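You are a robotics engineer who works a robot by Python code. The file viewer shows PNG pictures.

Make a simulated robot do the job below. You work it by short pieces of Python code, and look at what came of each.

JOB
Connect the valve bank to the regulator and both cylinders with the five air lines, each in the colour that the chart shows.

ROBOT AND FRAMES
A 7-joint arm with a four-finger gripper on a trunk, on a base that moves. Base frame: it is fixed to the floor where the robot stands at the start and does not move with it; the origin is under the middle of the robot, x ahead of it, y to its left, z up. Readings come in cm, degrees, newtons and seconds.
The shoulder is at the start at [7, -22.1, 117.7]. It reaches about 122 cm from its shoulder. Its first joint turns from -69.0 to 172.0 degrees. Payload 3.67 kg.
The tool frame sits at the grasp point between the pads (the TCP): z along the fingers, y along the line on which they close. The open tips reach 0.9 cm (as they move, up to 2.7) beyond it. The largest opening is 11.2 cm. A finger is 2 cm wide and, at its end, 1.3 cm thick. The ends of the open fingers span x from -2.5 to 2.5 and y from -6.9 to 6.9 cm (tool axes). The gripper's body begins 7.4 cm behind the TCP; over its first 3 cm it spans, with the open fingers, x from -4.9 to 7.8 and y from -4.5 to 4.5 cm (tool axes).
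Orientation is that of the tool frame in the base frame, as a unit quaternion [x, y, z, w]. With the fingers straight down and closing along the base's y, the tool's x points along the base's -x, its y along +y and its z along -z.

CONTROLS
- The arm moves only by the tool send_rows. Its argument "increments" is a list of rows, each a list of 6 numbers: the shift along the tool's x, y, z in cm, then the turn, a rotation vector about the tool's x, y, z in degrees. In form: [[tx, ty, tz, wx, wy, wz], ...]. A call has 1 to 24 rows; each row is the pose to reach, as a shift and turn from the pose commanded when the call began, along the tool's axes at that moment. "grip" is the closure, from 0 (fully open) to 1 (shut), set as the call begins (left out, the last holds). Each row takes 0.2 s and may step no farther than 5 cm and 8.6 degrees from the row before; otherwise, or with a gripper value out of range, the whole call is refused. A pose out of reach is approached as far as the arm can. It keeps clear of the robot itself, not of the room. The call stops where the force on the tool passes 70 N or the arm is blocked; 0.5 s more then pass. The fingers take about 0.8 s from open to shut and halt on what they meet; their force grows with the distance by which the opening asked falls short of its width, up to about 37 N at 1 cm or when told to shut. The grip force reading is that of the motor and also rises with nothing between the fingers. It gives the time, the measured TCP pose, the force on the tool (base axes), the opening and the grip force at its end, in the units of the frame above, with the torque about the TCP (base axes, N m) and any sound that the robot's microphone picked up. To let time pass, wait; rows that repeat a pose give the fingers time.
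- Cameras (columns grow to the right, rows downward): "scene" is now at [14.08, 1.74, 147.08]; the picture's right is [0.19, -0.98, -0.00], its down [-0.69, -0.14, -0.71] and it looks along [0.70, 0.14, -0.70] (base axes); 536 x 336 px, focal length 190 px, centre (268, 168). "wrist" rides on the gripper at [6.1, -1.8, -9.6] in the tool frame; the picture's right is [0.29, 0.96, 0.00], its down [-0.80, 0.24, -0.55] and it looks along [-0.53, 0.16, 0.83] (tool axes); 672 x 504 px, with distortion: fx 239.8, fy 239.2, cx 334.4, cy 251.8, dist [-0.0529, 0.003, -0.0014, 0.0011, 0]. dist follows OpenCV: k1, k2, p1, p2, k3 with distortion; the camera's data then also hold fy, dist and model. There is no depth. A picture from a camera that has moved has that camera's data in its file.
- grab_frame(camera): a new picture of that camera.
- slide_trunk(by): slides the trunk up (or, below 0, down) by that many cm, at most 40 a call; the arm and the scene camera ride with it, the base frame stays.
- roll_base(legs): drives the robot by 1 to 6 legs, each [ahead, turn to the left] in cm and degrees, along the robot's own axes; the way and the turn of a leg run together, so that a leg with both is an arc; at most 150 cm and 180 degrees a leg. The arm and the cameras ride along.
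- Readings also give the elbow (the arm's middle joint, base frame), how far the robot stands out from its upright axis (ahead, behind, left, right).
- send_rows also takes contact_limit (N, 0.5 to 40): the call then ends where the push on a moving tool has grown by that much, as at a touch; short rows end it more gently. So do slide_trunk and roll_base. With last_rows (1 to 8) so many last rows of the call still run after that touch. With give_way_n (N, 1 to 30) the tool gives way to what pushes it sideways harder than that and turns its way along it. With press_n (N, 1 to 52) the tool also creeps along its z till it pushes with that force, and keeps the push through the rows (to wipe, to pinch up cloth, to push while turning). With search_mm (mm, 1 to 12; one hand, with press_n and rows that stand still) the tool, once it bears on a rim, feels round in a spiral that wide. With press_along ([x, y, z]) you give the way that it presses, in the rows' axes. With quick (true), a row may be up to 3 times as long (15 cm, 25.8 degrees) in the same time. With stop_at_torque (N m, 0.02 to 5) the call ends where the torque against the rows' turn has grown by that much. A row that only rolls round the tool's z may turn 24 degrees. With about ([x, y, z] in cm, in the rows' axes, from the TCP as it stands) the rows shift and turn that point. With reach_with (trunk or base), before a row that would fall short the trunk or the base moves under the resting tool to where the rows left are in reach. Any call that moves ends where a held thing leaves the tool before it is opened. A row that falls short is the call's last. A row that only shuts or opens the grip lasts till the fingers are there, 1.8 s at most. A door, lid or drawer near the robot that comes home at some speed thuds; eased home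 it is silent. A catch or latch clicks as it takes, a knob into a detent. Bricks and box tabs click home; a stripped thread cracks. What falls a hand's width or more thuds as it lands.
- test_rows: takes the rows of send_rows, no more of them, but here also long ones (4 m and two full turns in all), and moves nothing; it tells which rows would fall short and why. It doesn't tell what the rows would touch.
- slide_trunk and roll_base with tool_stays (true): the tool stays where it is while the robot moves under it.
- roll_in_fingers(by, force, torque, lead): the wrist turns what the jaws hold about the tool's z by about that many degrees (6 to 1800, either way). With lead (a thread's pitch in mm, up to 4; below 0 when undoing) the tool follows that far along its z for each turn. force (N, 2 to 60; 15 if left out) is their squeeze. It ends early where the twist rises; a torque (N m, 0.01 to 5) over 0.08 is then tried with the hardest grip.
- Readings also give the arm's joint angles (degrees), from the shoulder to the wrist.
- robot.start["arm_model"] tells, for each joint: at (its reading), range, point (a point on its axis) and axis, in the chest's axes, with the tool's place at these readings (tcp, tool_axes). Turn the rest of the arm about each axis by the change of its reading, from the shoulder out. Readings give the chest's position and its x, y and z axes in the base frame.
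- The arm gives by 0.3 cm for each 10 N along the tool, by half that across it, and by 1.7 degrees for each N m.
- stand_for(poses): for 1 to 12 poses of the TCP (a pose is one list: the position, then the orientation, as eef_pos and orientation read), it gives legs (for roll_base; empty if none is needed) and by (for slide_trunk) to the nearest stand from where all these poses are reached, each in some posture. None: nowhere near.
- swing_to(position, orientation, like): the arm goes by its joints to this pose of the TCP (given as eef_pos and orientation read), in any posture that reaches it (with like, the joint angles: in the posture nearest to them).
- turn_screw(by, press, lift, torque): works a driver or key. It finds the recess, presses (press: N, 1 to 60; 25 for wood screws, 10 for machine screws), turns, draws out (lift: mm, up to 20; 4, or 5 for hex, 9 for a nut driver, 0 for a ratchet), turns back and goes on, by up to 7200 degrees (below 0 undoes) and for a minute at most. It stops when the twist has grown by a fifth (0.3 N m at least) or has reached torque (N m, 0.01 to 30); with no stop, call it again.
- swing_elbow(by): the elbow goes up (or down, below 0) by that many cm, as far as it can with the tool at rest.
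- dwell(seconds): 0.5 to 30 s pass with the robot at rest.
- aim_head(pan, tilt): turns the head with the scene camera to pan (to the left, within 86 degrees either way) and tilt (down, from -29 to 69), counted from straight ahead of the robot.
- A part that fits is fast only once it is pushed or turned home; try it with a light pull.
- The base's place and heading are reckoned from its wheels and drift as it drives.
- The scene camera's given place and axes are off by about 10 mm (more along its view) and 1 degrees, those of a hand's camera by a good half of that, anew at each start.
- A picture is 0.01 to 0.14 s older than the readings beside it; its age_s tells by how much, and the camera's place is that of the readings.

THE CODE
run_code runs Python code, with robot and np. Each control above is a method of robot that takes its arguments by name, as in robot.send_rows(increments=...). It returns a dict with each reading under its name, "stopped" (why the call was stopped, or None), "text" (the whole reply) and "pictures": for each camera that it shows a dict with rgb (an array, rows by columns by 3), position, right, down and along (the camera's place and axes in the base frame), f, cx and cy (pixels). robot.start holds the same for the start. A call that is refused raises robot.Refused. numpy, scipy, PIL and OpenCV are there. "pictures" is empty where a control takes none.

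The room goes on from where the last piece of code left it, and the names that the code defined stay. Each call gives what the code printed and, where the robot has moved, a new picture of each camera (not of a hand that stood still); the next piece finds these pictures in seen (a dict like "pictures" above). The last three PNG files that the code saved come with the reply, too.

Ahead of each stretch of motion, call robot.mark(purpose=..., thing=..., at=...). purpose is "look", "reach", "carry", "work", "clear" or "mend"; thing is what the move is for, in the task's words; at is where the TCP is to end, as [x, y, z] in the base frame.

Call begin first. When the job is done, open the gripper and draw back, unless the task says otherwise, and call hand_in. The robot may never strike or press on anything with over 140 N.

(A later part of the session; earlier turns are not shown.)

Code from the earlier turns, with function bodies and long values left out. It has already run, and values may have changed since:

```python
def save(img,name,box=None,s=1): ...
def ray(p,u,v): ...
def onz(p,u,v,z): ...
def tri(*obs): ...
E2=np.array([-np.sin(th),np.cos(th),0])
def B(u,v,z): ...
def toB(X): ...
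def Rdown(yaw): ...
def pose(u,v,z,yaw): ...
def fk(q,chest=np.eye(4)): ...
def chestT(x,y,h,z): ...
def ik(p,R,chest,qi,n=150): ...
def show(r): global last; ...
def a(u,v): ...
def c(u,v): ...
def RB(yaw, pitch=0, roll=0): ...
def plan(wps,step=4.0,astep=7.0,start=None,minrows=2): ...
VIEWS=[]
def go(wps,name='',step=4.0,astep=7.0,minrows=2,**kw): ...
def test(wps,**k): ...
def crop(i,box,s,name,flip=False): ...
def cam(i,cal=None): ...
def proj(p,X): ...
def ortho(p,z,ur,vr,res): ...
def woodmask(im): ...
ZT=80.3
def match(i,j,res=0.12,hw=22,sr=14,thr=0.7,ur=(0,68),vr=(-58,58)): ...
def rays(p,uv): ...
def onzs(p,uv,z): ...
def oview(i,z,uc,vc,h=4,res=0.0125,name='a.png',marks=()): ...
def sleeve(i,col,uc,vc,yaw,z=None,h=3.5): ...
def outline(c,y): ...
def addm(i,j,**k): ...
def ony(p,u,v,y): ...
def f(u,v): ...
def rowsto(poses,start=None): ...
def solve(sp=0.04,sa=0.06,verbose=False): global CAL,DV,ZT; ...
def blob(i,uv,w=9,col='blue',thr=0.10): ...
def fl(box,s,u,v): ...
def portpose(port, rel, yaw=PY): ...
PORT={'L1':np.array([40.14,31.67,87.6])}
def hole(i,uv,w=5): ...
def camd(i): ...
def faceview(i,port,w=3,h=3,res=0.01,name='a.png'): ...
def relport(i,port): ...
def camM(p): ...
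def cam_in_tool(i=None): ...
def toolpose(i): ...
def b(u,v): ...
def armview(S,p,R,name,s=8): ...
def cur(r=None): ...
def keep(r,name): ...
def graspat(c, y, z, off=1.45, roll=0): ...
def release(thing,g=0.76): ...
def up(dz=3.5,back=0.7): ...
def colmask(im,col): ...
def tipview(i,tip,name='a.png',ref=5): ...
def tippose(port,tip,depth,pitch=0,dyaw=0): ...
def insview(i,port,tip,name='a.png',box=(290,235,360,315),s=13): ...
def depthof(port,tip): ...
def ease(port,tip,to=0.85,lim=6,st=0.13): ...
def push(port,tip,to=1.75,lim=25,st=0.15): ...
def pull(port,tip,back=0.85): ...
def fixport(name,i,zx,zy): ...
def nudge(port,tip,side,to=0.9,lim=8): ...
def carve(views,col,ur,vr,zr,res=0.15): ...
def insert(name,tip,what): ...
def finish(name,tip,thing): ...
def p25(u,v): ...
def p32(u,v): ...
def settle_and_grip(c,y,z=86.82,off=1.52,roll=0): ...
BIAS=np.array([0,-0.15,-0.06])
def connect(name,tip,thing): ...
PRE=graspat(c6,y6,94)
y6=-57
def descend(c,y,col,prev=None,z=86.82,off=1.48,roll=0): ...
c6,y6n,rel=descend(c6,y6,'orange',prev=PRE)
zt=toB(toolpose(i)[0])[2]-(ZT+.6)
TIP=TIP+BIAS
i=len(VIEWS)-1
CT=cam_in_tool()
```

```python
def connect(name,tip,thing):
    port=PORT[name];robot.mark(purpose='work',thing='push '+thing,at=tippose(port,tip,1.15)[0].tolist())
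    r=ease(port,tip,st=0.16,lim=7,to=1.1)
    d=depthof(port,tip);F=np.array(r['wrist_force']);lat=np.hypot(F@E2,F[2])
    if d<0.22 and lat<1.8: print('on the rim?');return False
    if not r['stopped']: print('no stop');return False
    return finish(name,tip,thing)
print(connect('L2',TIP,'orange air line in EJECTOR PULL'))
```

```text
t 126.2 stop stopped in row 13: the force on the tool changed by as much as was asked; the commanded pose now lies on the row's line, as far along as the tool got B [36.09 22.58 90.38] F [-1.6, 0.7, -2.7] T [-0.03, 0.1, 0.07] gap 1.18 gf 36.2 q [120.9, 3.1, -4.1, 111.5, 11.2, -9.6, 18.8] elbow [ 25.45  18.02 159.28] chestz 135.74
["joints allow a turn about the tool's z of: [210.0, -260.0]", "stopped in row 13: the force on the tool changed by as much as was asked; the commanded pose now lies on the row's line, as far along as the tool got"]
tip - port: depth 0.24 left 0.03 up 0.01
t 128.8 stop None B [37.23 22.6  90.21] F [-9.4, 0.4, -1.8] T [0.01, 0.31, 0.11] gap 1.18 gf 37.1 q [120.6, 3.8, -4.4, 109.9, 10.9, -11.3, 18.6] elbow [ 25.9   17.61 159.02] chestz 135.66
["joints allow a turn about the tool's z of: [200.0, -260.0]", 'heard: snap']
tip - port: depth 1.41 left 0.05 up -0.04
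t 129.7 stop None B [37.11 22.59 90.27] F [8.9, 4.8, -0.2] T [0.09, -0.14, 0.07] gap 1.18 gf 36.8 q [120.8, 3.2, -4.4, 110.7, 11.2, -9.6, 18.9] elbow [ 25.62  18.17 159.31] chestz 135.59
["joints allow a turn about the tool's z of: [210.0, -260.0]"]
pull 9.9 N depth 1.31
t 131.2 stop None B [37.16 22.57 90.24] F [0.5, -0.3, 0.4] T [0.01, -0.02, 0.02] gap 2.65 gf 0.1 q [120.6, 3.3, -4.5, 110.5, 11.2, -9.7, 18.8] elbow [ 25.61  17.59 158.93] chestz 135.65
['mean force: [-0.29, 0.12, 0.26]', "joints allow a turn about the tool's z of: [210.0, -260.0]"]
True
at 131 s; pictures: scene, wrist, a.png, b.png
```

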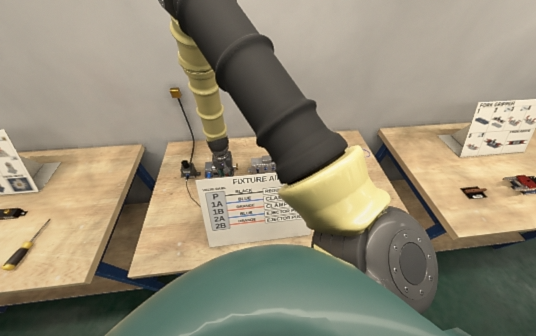

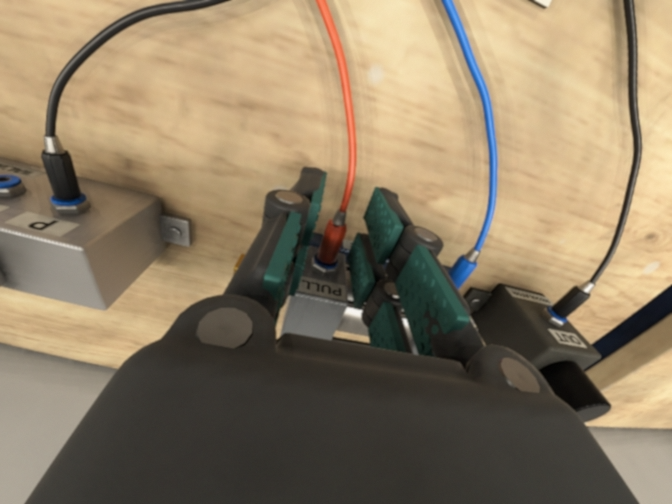

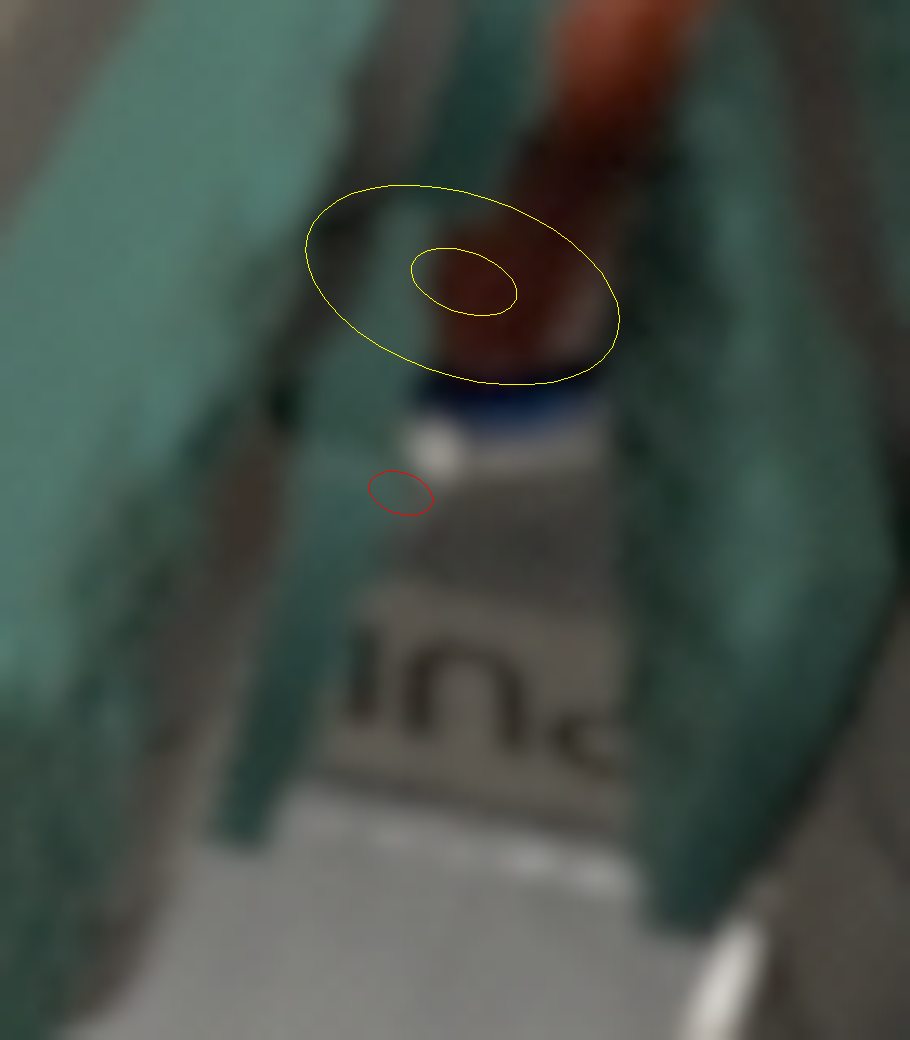

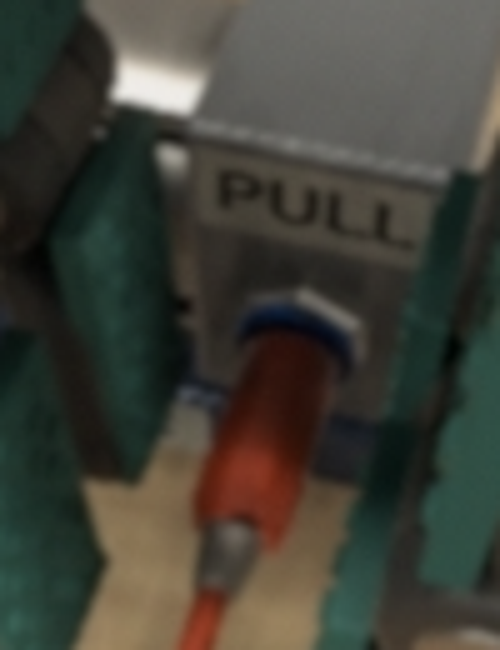

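```python
for i,uv in ((33,(18,303)),(33,(78,337)),(32,(145,295))): print(i,toB(onz(camd(i),*uv,ZT+.8)))
oview(33,ZT+.7,16,-33,10,0.03)
c7=np.array([18.8,-31]);y7=70
PRE=graspat(c7,y7,92)
WP=[up(4.5,0.8),(B(34.5,12,97),RB(10)),(B(33,-15,97),RB(38)),(B(24,-29,96),RB(62)),PRE]
test(WP)
```

```text
33 [ 13.76 -29.28  84.87]
33 [ 18.73 -30.99  84.87]
32 [ 13.75 -29.03  84.87]
19 every row is in reach
at 131 s; pictures: scene, wrist, a.png
```

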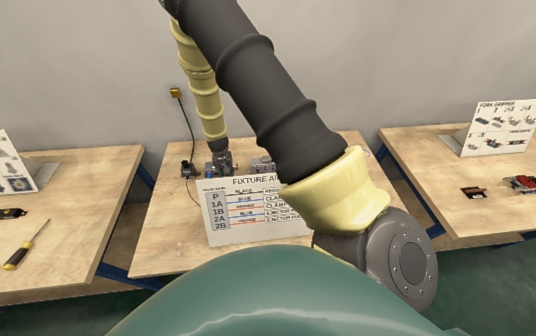

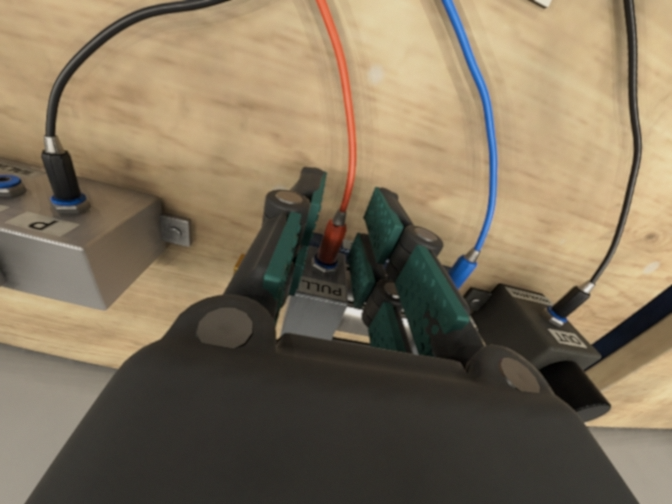

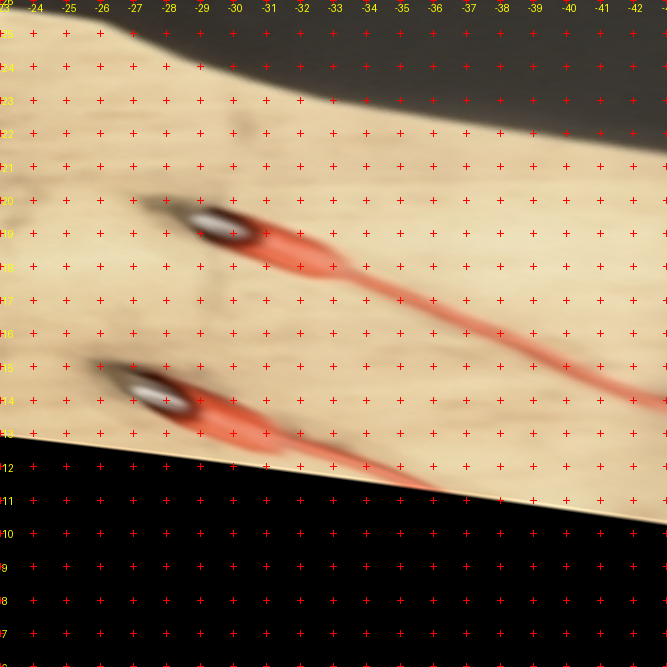

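```python
c7=np.array([18.7,-31]);y7=69
PRE=graspat(c7,y7,91.8);WP[-1]=PRE
robot.mark(purpose='reach',thing='front orange air line, right plug',at=graspat(c7,y7,86.8)[0].tolist())
r=go(WP,'pre7',step=4)
i=len(VIEWS)-1
c7,y7=sleeve(i,'orange',c7[0],c7[1],y7,z=ZT+.8)
oview(i,ZT+.8,c7[0],c7[1],5,marks=outline(c7,y7))
```

```text
t 135.5 stop None B [ 17.97 -32.16  92.3 ] F [0.4, 0.3, -0.9] T [0.0, 0.02, -0.05] gap 2.65 gf 0.0 q [143.5, 46.5, -58.6, 134.2, -50.9, 14.9, -51.5] elbow [ 27.42 -26.51 161.52] chestz 135.65
["joints allow a turn about the tool's z of: [320.0, -190.0]"]
  rows 19 err [-0.26  0.12  0.5 ] [-0.48  0.18  0.04] view 59
sleeve [ 18.48 -31.03] yaw 70.2 len 2.7 wid 1.05
at 135 s; pictures: scene, wrist, a.png
```

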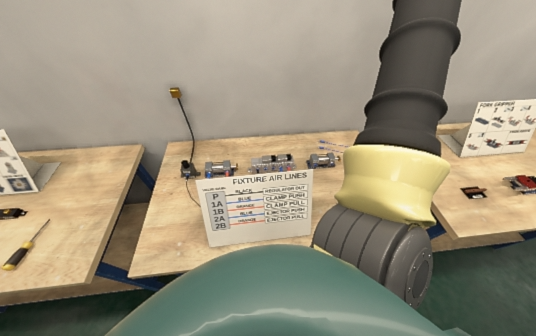

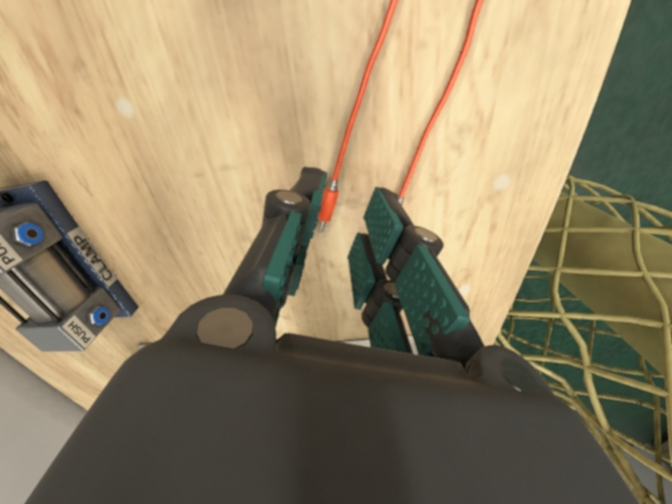

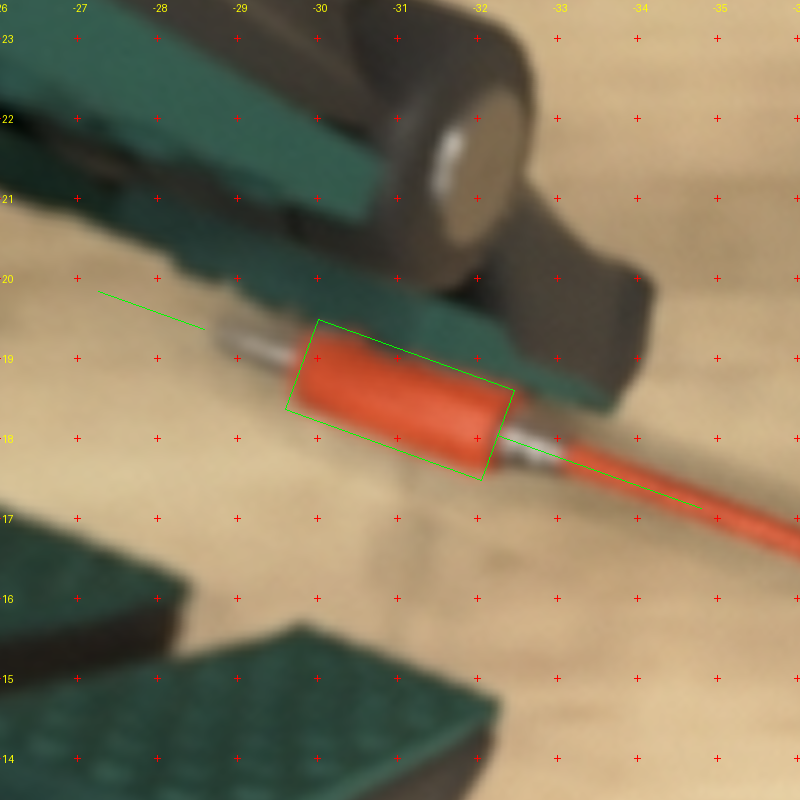

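```python
y7=69
c7,y7n,rel=descend(c7+[0.05,0],y7,'orange',prev=PRE,z=86.78)
if abs(rel[1])<0.6 and abs(y7n-y7)<7: TIP=settle_and_grip(c7,y7,z=86.78,off=1.48);print(TIP)
```

```text
t 137.9 stop None B [ 17.96 -32.63  86.68] F [-0.4, 0.4, -0.1] T [0.01, 0.01, -0.02] gap 2.65 gf 0.0 q [133.1, 50.4, -51.4, 130.5, -46.2, 19.5, -54.1] elbow [ 30.48 -26.59 154.93] chestz 135.69
["joints allow a turn about the tool's z of: [320.0, -200.0]"]
sleeve [ 18.63 -31.09] yaw 70.2 len 2.72 wid 1.11
TCP [ 17.89 -32.57  86.76] sleeve in tool [-1.65 -0.16  2.09]
off by [-0.17 -0.16 -0.02]
t 138.6 stop None B [ 17.94 -32.59  86.67] F [-0.2, 0.8, -0.2] T [0.02, 0.01, 0.04] gap 1.19 gf 36.7 q [133.1, 50.4, -51.4, 130.4, -46.3, 19.5, -54.0] elbow [ 30.48 -26.59 154.93] chestz 135.69
['mean force: [-0.1, -0.06, -0.12]', "joints allow a turn about the tool's z of: [320.0, -200.0]"]
TCP [ 17.88 -32.54  86.75] sleeve [-1.63 -0.18  2.07]
[-4.06  0.19  2.07]
at 139 s; pictures: scene, wrist, b.png, a.png
```

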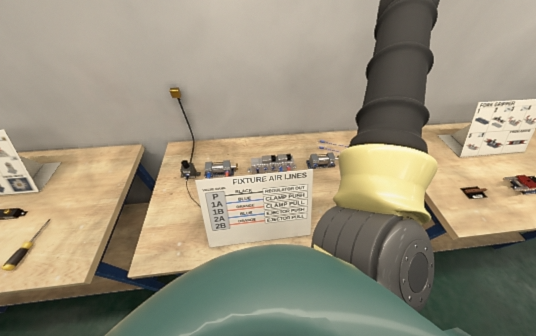

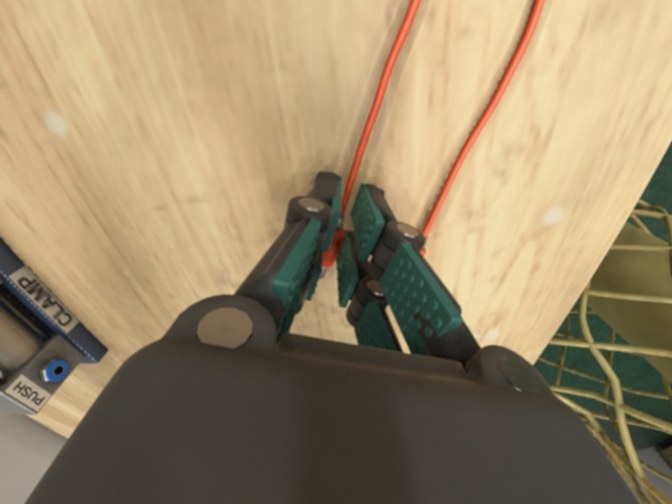

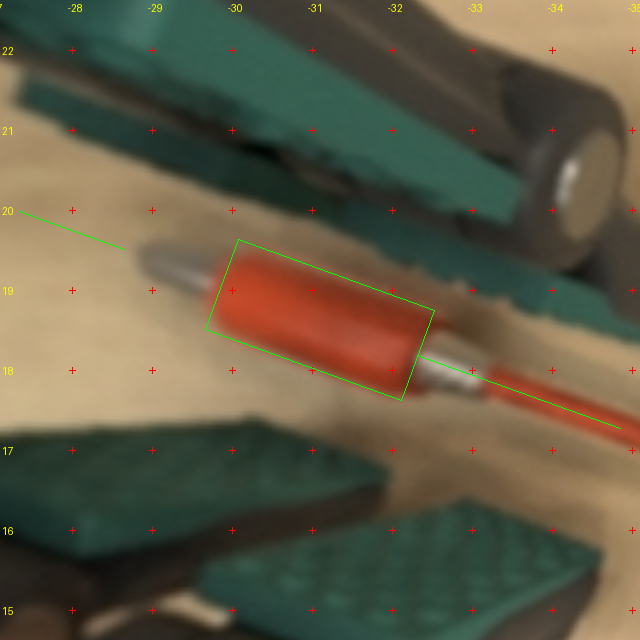

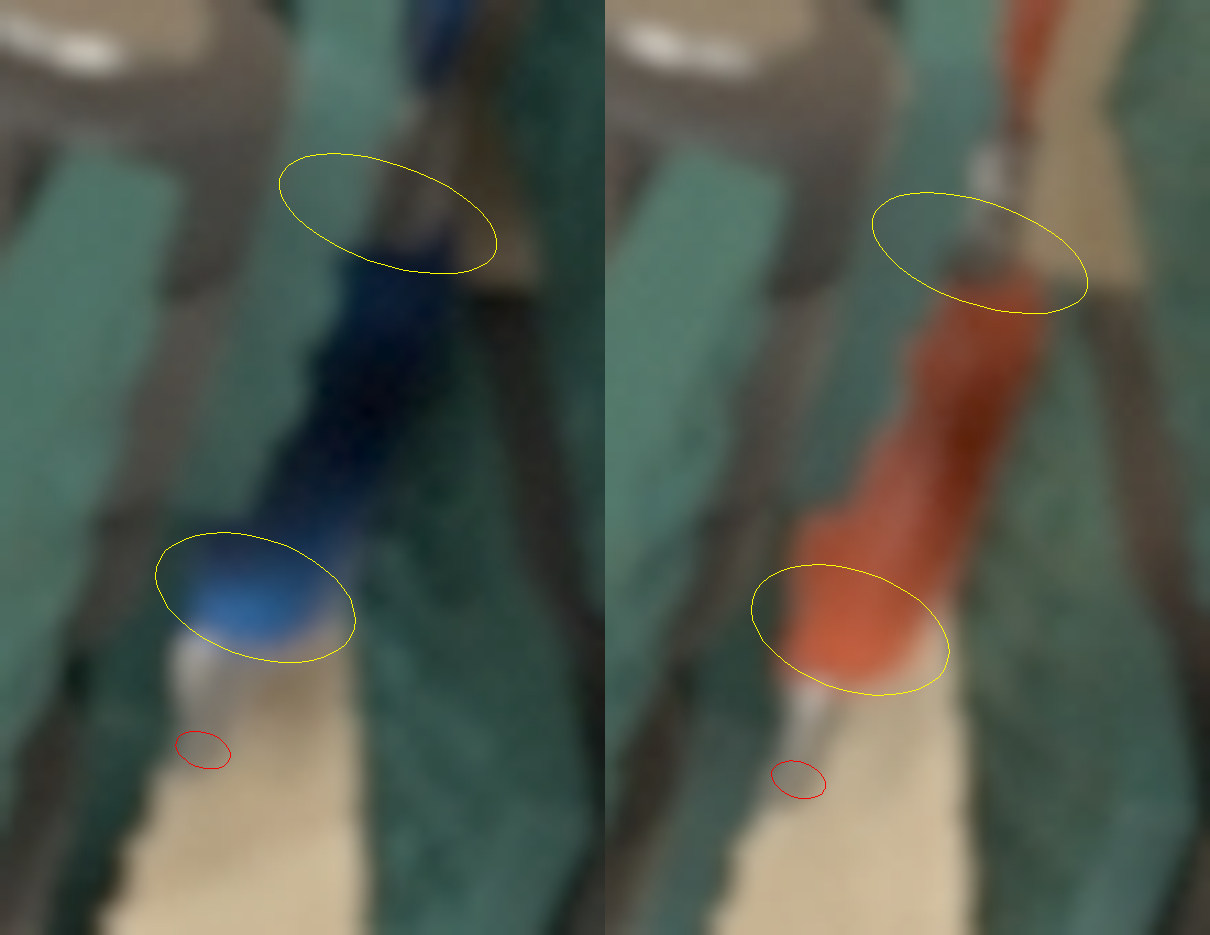

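```python
TIP=np.array([-4.08,0.19,2.08])+BIAS
robot.mark(purpose='carry',thing='orange air line to CLAMP PULL',at=tippose(PORT['R2'],TIP,1.15)[0].tolist())
r=go([(B(19,-32.4,89.8),RB(63)),(B(27,-32.4,92),RB(28)),tippose(PORT['R2'],TIP,-1.2)],'R2b',step=2.5,astep=6.5)
i=len(VIEWS)-1;addm(21,i,thr=0.8,res=0.06,ur=(18,42),vr=(-58,-8));addm(45,i,thr=0.8,res=0.06,ur=(18,42),vr=(-58,-8));addm(59,i,thr=0.8,res=0.06,ur=(18,42),vr=(-58,-8));solve(0.04,0.07);CT=cam_in_tool();insview(i,PORT['R2'],TIP)
tipview(i,TIP-BIAS,'b.png',ref=i-1)
```

```text
t 141.6 stop None B [ 35.8  -32.34  90.07] F [-0.3, 0.5, 0.4] T [-0.02, 0.0, 0.01] gap 1.19 gf 36.2 q [145.7, 50.9, -46.4, 114.6, -16.9, -7.0, -12.6] elbow [ 26.75 -29.44 159.73] chestz 135.69
["joints allow a turn about the tool's z of: [270.0, -210.0]"]
  rows 12 err [ 0.18  0.2  -0.05] [ 0.    0.   -0.24] view 62
(21, 62) 69
(45, 62) 65
(59, 62) 53
CAL [-0.21  0.41 -0.55 -0.48 -0.03  0.38] ZT 84.073 sd [0.03 0.03 0.03 0.02 0.02 0.03 0.03] n 2100 rms px 0.157
tip - port: depth -1.14 left 0.07 up 0.04
at 142 s; pictures: scene, wrist, a.png, b.png
```

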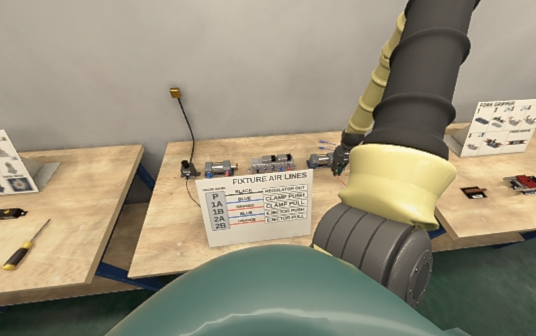

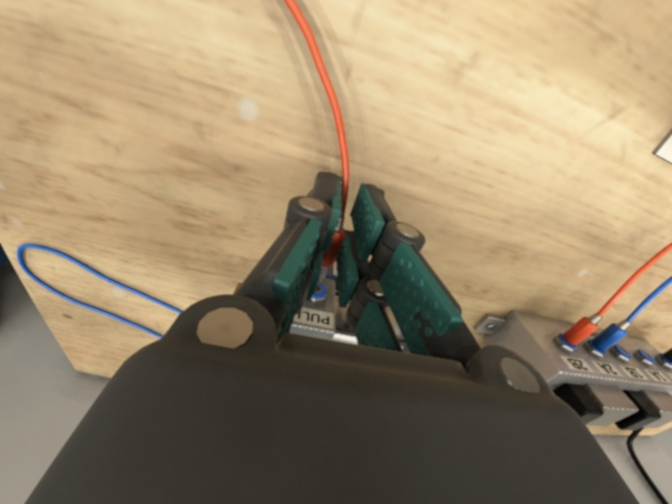

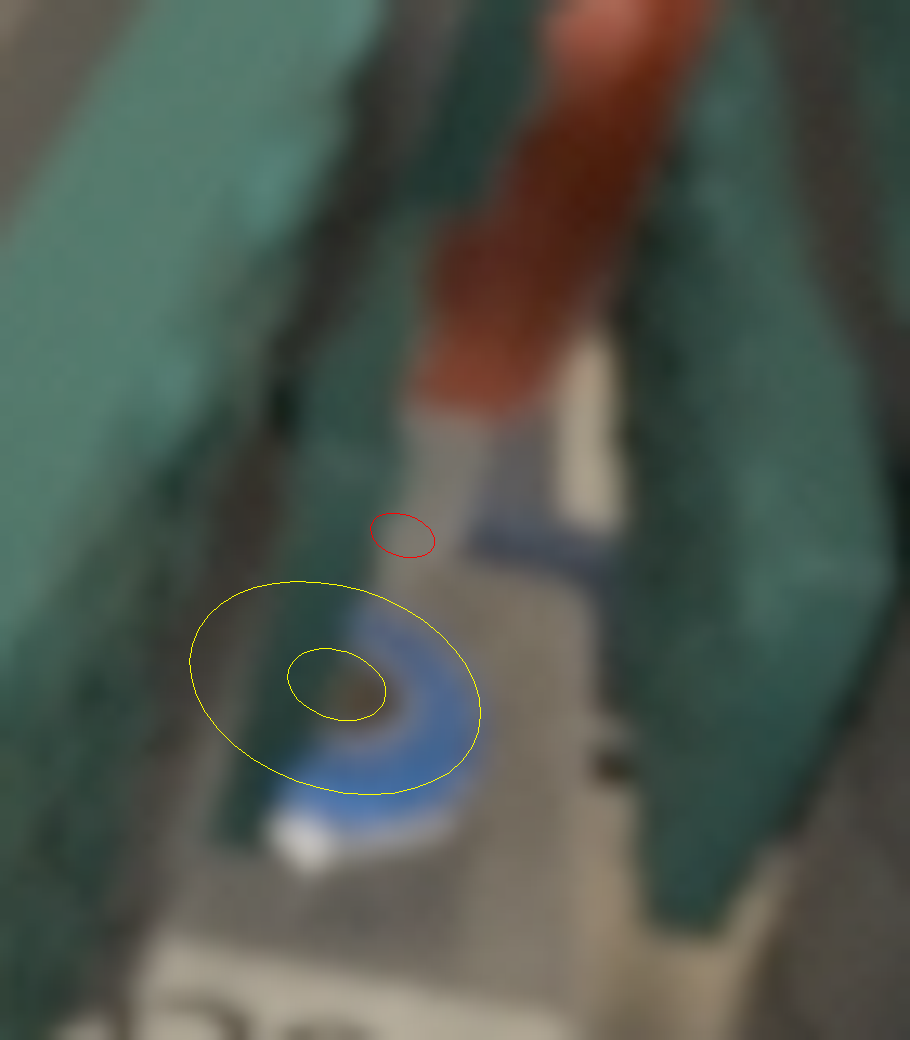

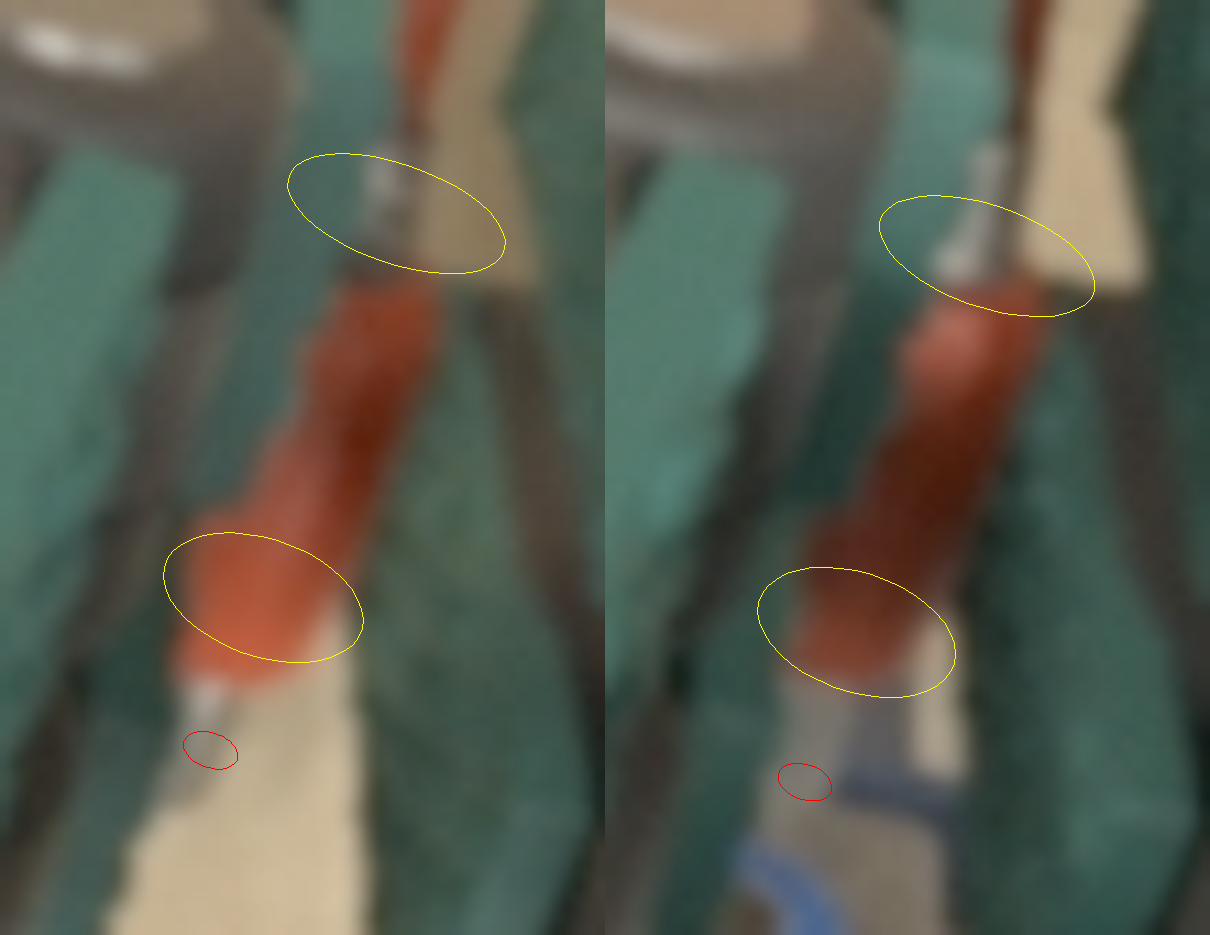

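```python
def tippx(zx,zy,z): return onz(CT,290+zx/13-.5,235+zy/13-.5,z)
TIP=tippx(396,541,2.02);print(TIP)
fixport('R2',62,349,696)
print(connect('R2',TIP,'orange air line in CLAMP PULL'))
```

```text
[-4.13  0.02  2.02]
[ 40.85 -32.33  88.1 ] -> [ 40.91 -32.25  88.1 ]
t 144.5 stop stopped in row 12: the force on the tool changed by as much as was asked; the commanded pose now lies on the row's line, as far along as the tool got B [ 36.91 -32.46  90.17] F [-0.5, -0.4, -0.3] T [-0.01, -0.01, 0.01] gap 1.19 gf 36.9 q [145.2, 51.1, -45.5, 113.2, -16.8, -8.1, -12.5] elbow [ 27.09 -29.2  159.14] chestz 135.69
["joints allow a turn about the tool's z of: [260.0, -210.0]", "stopped in row 12: the force on the tool changed by as much as was asked; the commanded pose now lies on the row's line, as far along as the tool got"]
tip - port: depth 0.09 left -0.01 up 0.01
on the rim?
False
at 145 s; pictures: scene, wrist, a.png
```

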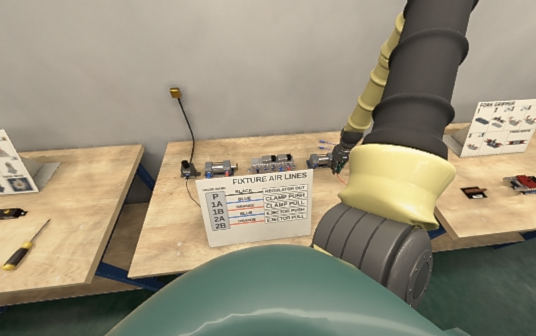

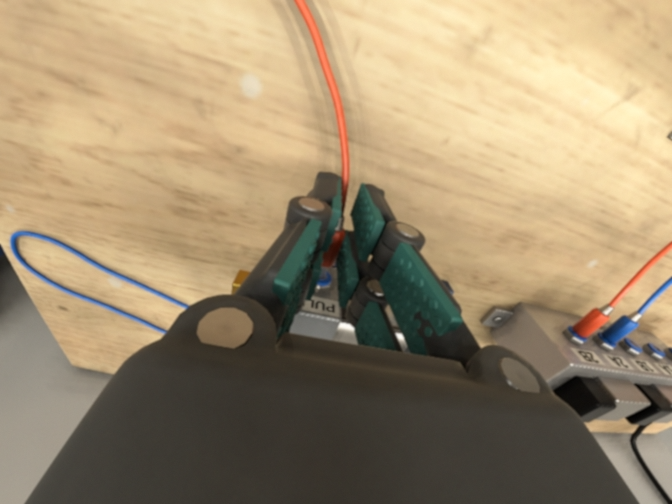

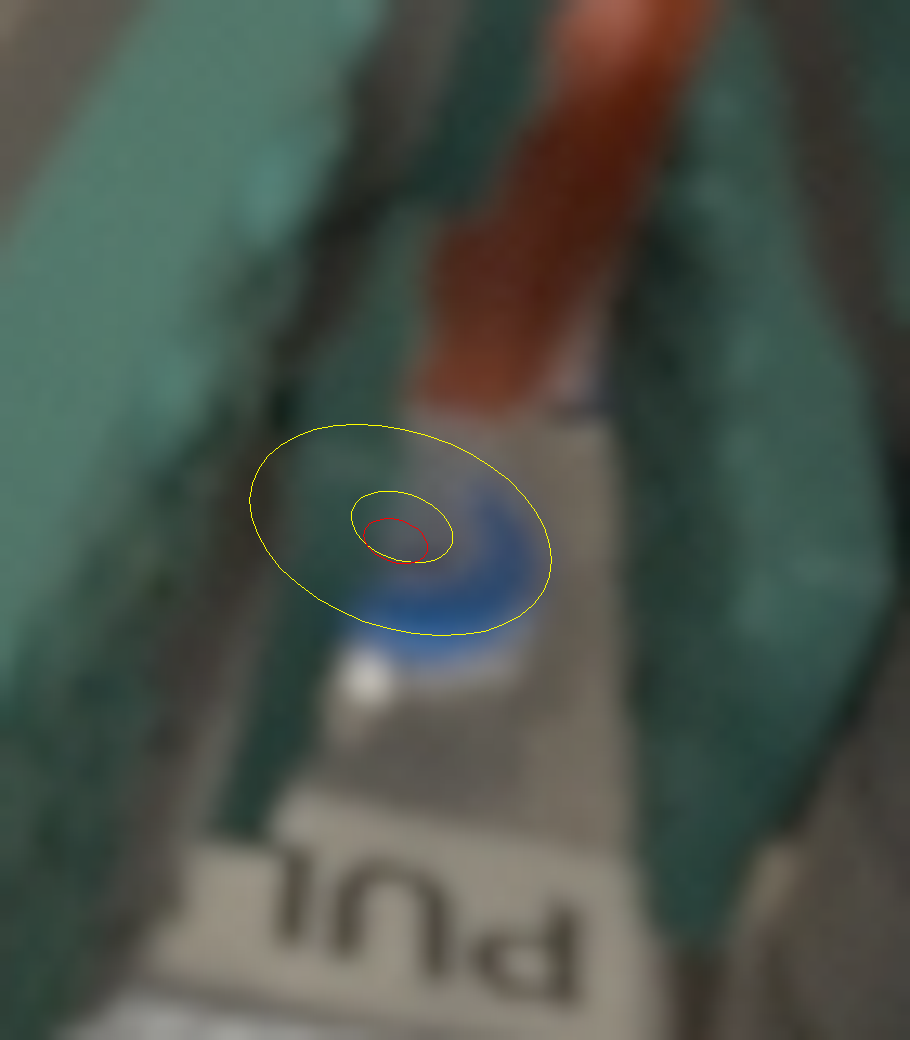

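```python
r=nudge(PORT['R2'],TIP,np.zeros(3),to=0.9,lim=9)
d=depthof(PORT['R2'],TIP)
if d>0.4:
    r=push(PORT['R2'],TIP,to=1.8 if r['stopped'] else 1.6,st=0.18,lim=20)
    if 'snap' in r['text']:
        F=pull(PORT['R2'],TIP)
        if F>2.5:
            i=release('orange air line in CLAMP PULL');crop(i,(285,200,385,330),5,'b.png',True)
```

```text
t 146.2 stop None B [ 37.46 -32.48  90.19] F [-6.0, 0.1, 1.7] T [0.02, 0.09, 0.13] gap 1.19 gf 36.7 q [145.0, 51.2, -45.0, 112.3, -16.8, -9.2, -12.5] elbow [ 27.05 -29.37 158.98] chestz 135.56
["joints allow a turn about the tool's z of: [260.0, -210.0]"]
tip - port: depth 0.60 left 0.11 up 0.05
t 147.6 stop None B [ 38.02 -32.38  90.24] F [-14.8, 0.3, 1.2] T [-0.01, 0.27, 0.15] gap 1.19 gf 36.6 q [144.5, 51.3, -44.3, 111.2, -16.6, -10.6, -12.4] elbow [ 27.3  -29.08 158.85] chestz 135.72
["joints allow a turn about the tool's z of: [260.0, -200.0]", 'heard: snap']
tip - port: depth 1.26 left -0.10 up 0.13
t 148.5 stop None B [ 37.99 -32.37  90.19] F [2.1, 2.7, 0.4] T [0.06, -0.05, 0.01] gap 1.19 gf 36.8 q [144.8, 51.1, -44.7, 112.0, -16.6, -9.0, -12.4] elbow [ 27.07 -29.31 159.22] chestz 135.67
["joints allow a turn about the tool's z of: [260.0, -210.0]"]
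pull 2.8 N depth 1.30
t 149.1 stop None B [ 37.75 -32.53  90.1 ] F [-0.1, 0.4, 0.3] T [-0.02, -0.02, -0.04] gap 2.67 gf 0.2 q [144.8, 51.2, -44.8, 112.0, -16.7, -8.9, -12.4] elbow [ 26.8  -29.35 159.01] chestz 135.67
['mean force: [0.85, 1.15, 0.13]', "joints allow a turn about the tool's z of: [260.0, -210.0]"]
at 149 s; pictures: scene, wrist, a.png, b.png
```

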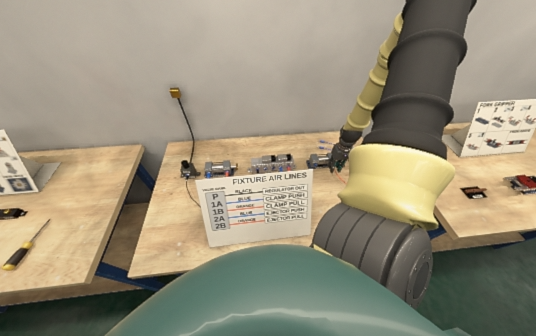

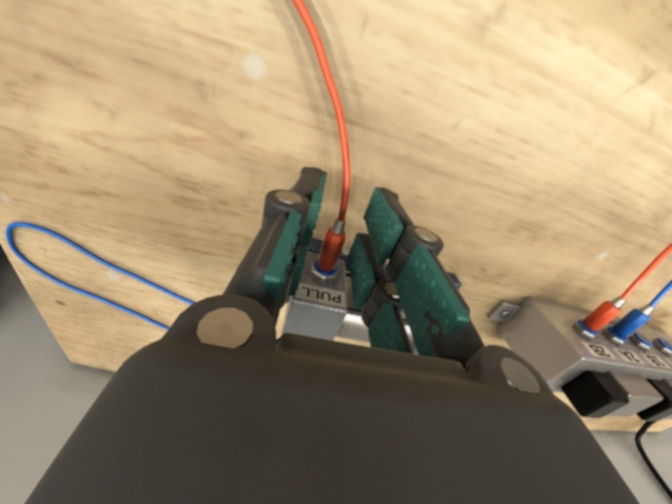

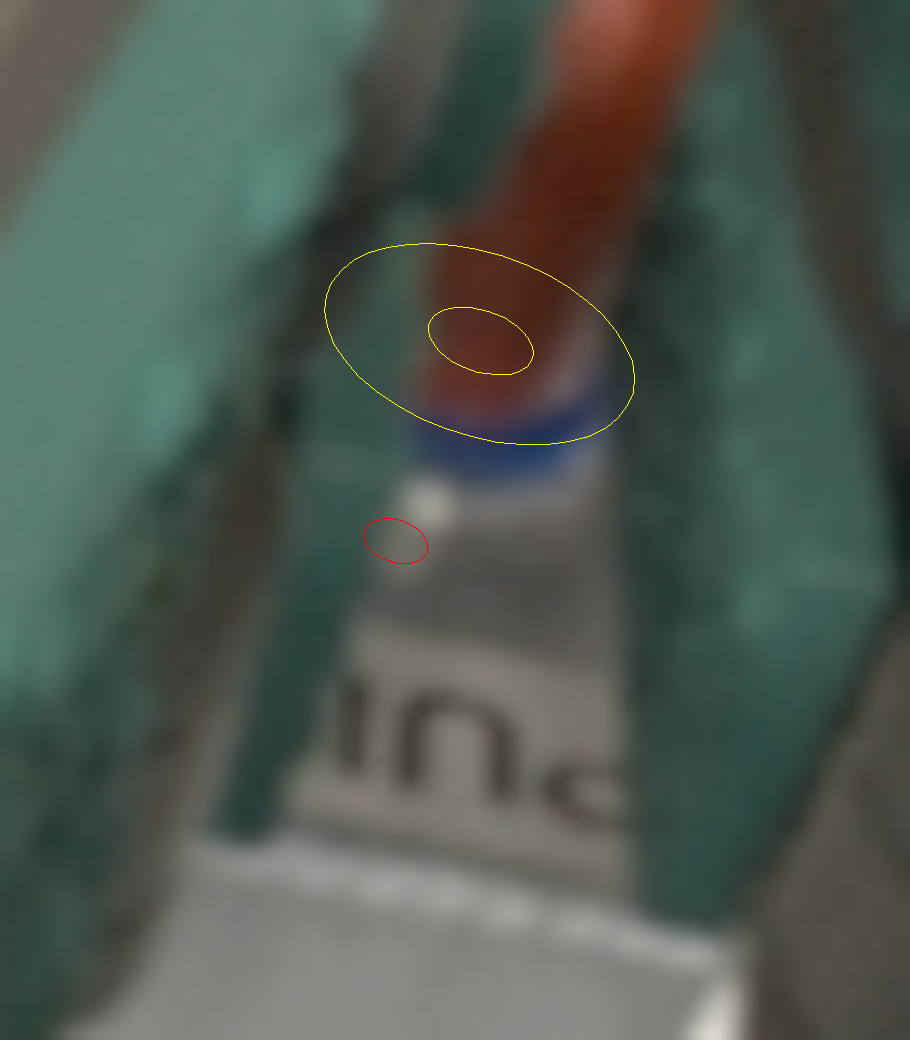

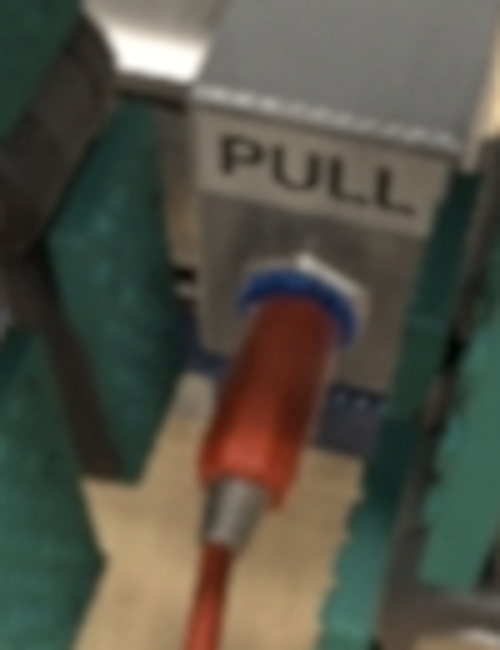

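```python
c8=np.array([13.6,-29.3]);y8=70
PRE=graspat(c8,y8,92)
WP=[up(4,0.9),(B(25,-31.5,95.5),RB(38)),PRE]
test(WP+[graspat(c8,y8,86.8)])
robot.mark(purpose='reach',thing='front orange air line, free plug',at=graspat(c8,y8,86.8)[0].tolist())
r=go(WP,'pre8',step=3.5)
i=len(VIEWS)-1
c8,y8=sleeve(i,'orange',c8[0],c8[1],y8,z=ZT+.8)
oview(i,ZT+.8,c8[0],c8[1],5,marks=outline(c8,y8))
```

```text
14 every row is in reach
t 152.0 stop None B [ 13.   -30.64  92.26] F [-0.5, -0.3, 0.0] T [0.01, 0.01, 0.0] gap 2.67 gf 0.1 q [136.7, 45.6, -57.6, 139.6, -47.1, 24.2, -56.0] elbow [ 29.43 -23.89 159.13] chestz 135.76
["joints allow a turn about the tool's z of: [300.0, -190.0]"]
  rows 12 err [-0.1  -0.    0.26] [-0.32  0.01  0.31] view 68
sleeve [ 13.43 -29.17] yaw 69.5 len 2.76 wid 1.23
at 152 s; pictures: scene, wrist, a.png
```

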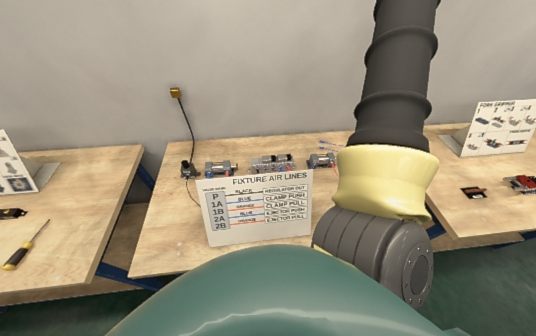

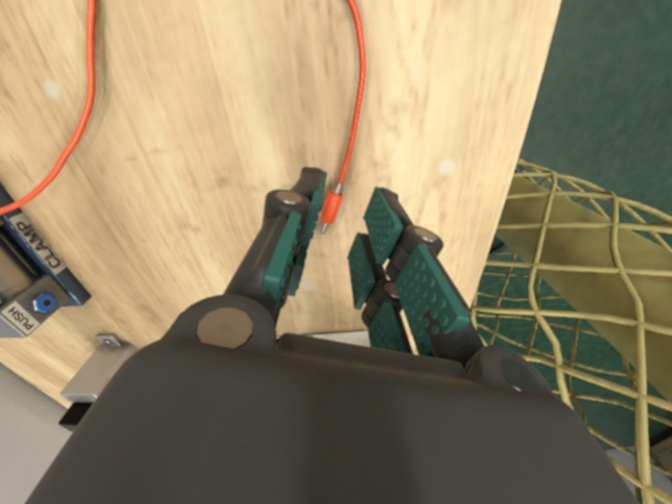

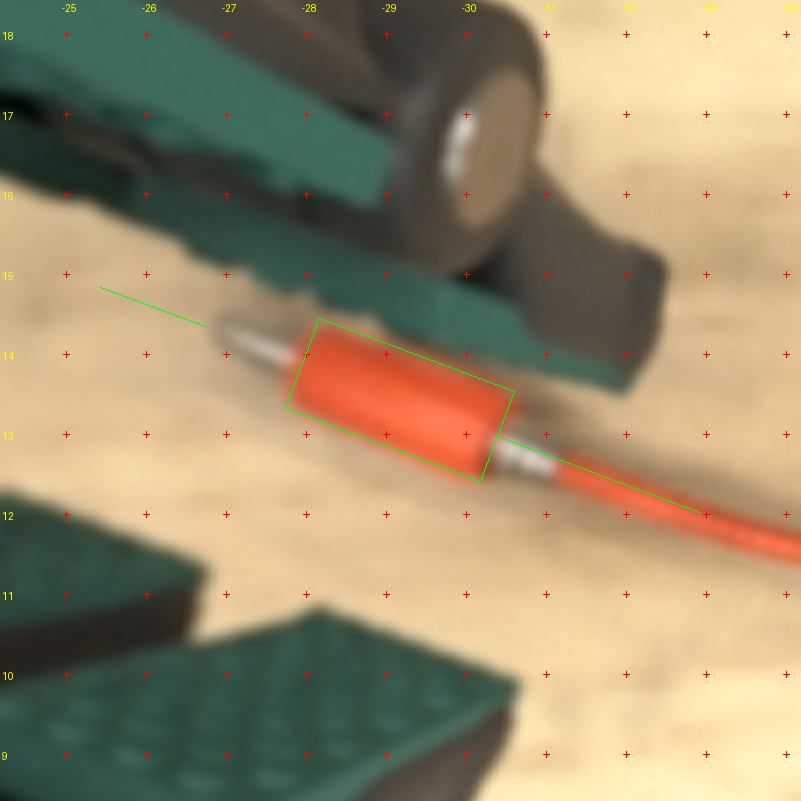

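```python
c8,y8n,rel=descend(c8,y8,'orange',prev=PRE,z=86.8,off=1.42)
if abs(rel[1])<0.6 and abs(y8n-y8)<7: TIP=settle_and_grip(c8,y8,z=86.8,off=1.48);print(TIP)
```

```text
t 155.0 stop stopped in row 6: the force on the tool changed by as much as was asked; the commanded pose now lies on the row's line, as far along as the tool got B [ 13.22 -30.68  86.73] F [0.3, -0.2, 1.1] T [0.01, 0.02, 0.0] gap 2.67 gf 0.1 q [126.8, 49.6, -49.1, 135.7, -41.0, 27.8, -59.3] elbow [ 32.32 -24.64 152.87] chestz 135.76
["joints allow a turn about the tool's z of: [300.0, -200.0]", "stopped in row 6: the force on the tool changed by as much as was asked; the commanded pose now lies on the row's line, as far along as the tool got"]
sleeve [ 13.42 -29.2 ] yaw 67.9 len 2.74 wid 1.17
TCP [ 12.96 -30.43  86.69] sleeve in tool [-1.31 -0.01  2.02]
off by [ 0.17 -0.   -0.11]
t 155.6 stop None B [ 13.06 -30.57  86.63] F [-0.1, 0.1, -0.8] T [0.0, 0.02, -0.03] gap 1.22 gf 37.2 q [126.8, 49.7, -49.1, 135.7, -41.1, 27.8, -59.4] elbow [ 32.43 -24.47 152.79] chestz 135.76
['mean force: [0.0, 0.01, 0.56]', "joints allow a turn about the tool's z of: [300.0, -200.0]"]
TCP [ 12.91 -30.44  86.64] sleeve [-1.34 -0.04  1.97]
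[-3.77  0.19  1.97]
at 156 s; pictures: scene, wrist, b.png, a.png
```

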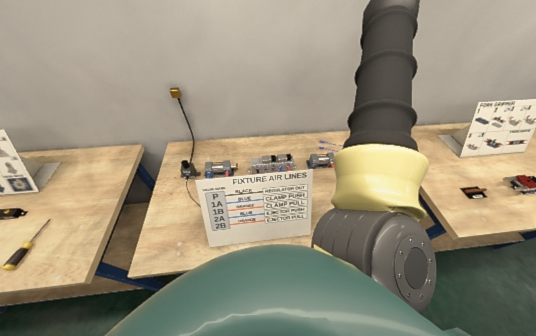

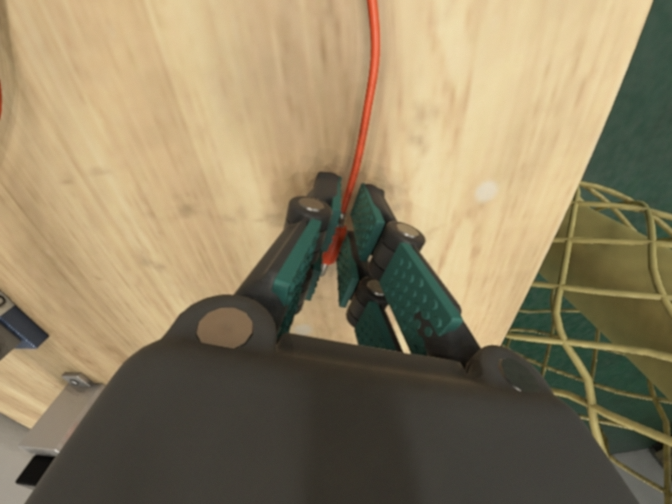

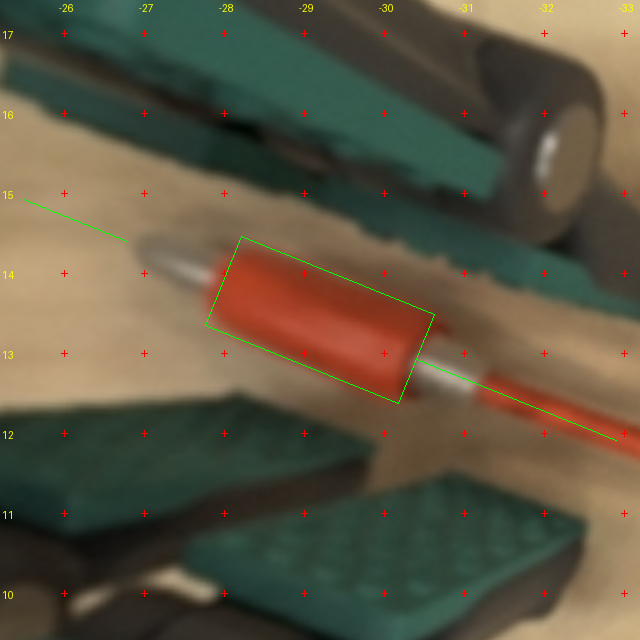

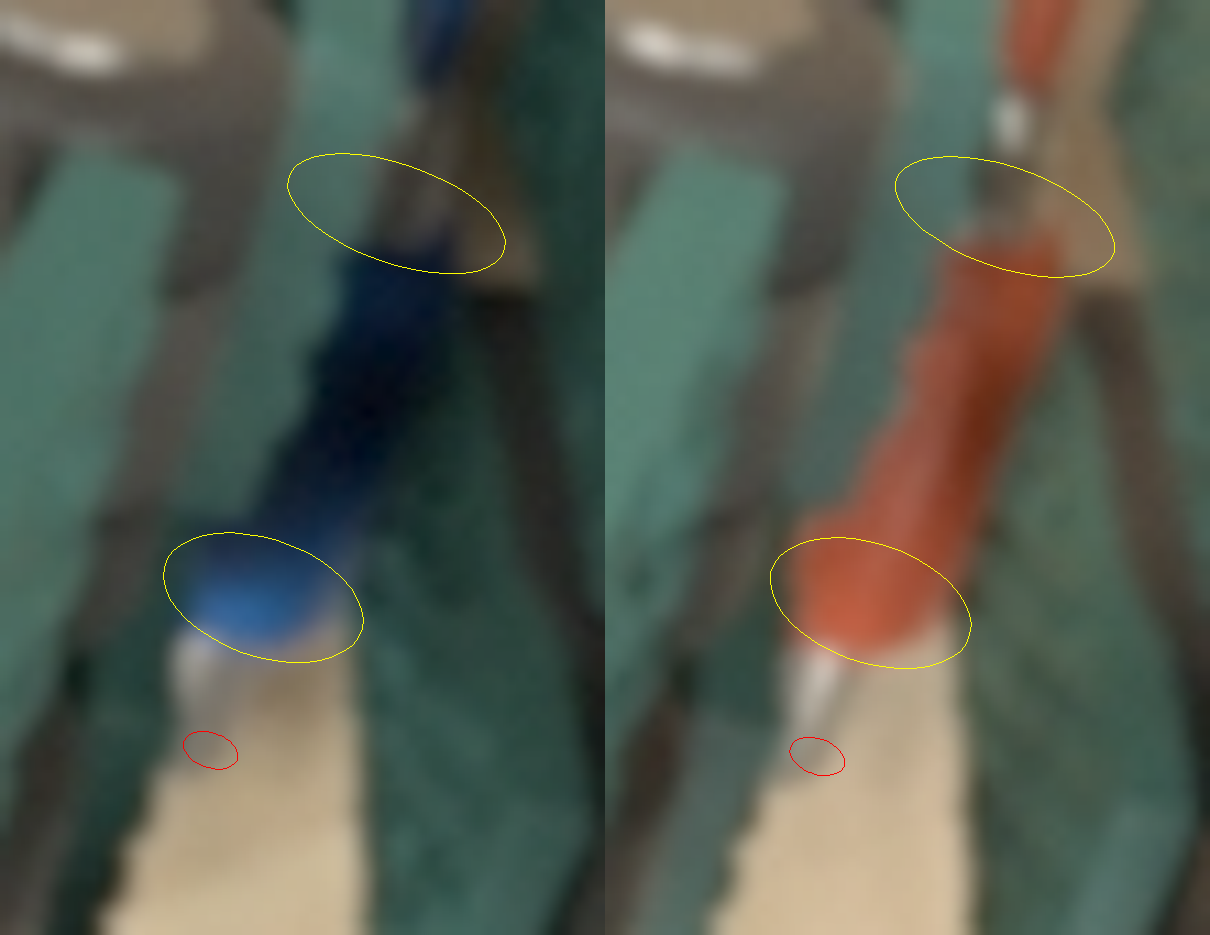

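```python
TIP=np.array([-3.82,0.03,1.96])
robot.mark(purpose='carry',thing='orange air line to valve bank 1B',at=tippose(PORT['1B'],TIP,1.15)[0].tolist())
r=go([(B(14.5,-30,90.5),RB(66)),(B(28,-22,96),RB(48)),(B(32.8,-9,96),RB(30)),(B(34,-1.8,93.6),RB(8)),tippose(PORT['1B'],TIP,-1.2)],'1Bb',step=3.2,astep=6.5)
i=len(VIEWS)-1;addm(37,i,thr=0.8,res=0.06,ur=(22,42),vr=(-25,25));addm(15,i,thr=0.8,res=0.06,ur=(22,42),vr=(-25,25));addm(45,i,thr=0.8,res=0.06,ur=(22,42),vr=(-25,25));solve(0.04,0.07);CT=cam_in_tool();insview(i,PORT['1B'],TIP)
tipview(i,TIP-BIAS,'b.png',ref=i-1)
```

```text
t 159.4 stop None B [35.48 -0.81 90.06] F [0.3, -0.4, -0.3] T [0.01, 0.03, -0.03] gap 1.22 gf 36.9 q [125.6, 24.0, -16.6, 122.3, 4.0, 0.5, 2.1] elbow [ 31.86  -0.91 160.  ] chestz 135.76
["joints allow a turn about the tool's z of: [260.0, -270.0]"]
  rows 17 err [0.16 0.14 0.  ] [ 0.28 -0.31  0.  ] view 71
(37, 71) 45
(15, 71) 115
(45, 71) 87
CAL [-0.21  0.41 -0.55 -0.47 -0.03  0.38] ZT 84.072 sd [0.03 0.03 0.03 0.02 0.02 0.03 0.03] n 2347 rms px 0.159
tip - port: depth -1.01 left 0.04 up -0.01
at 159 s; pictures: scene, wrist, a.png, b.png
```

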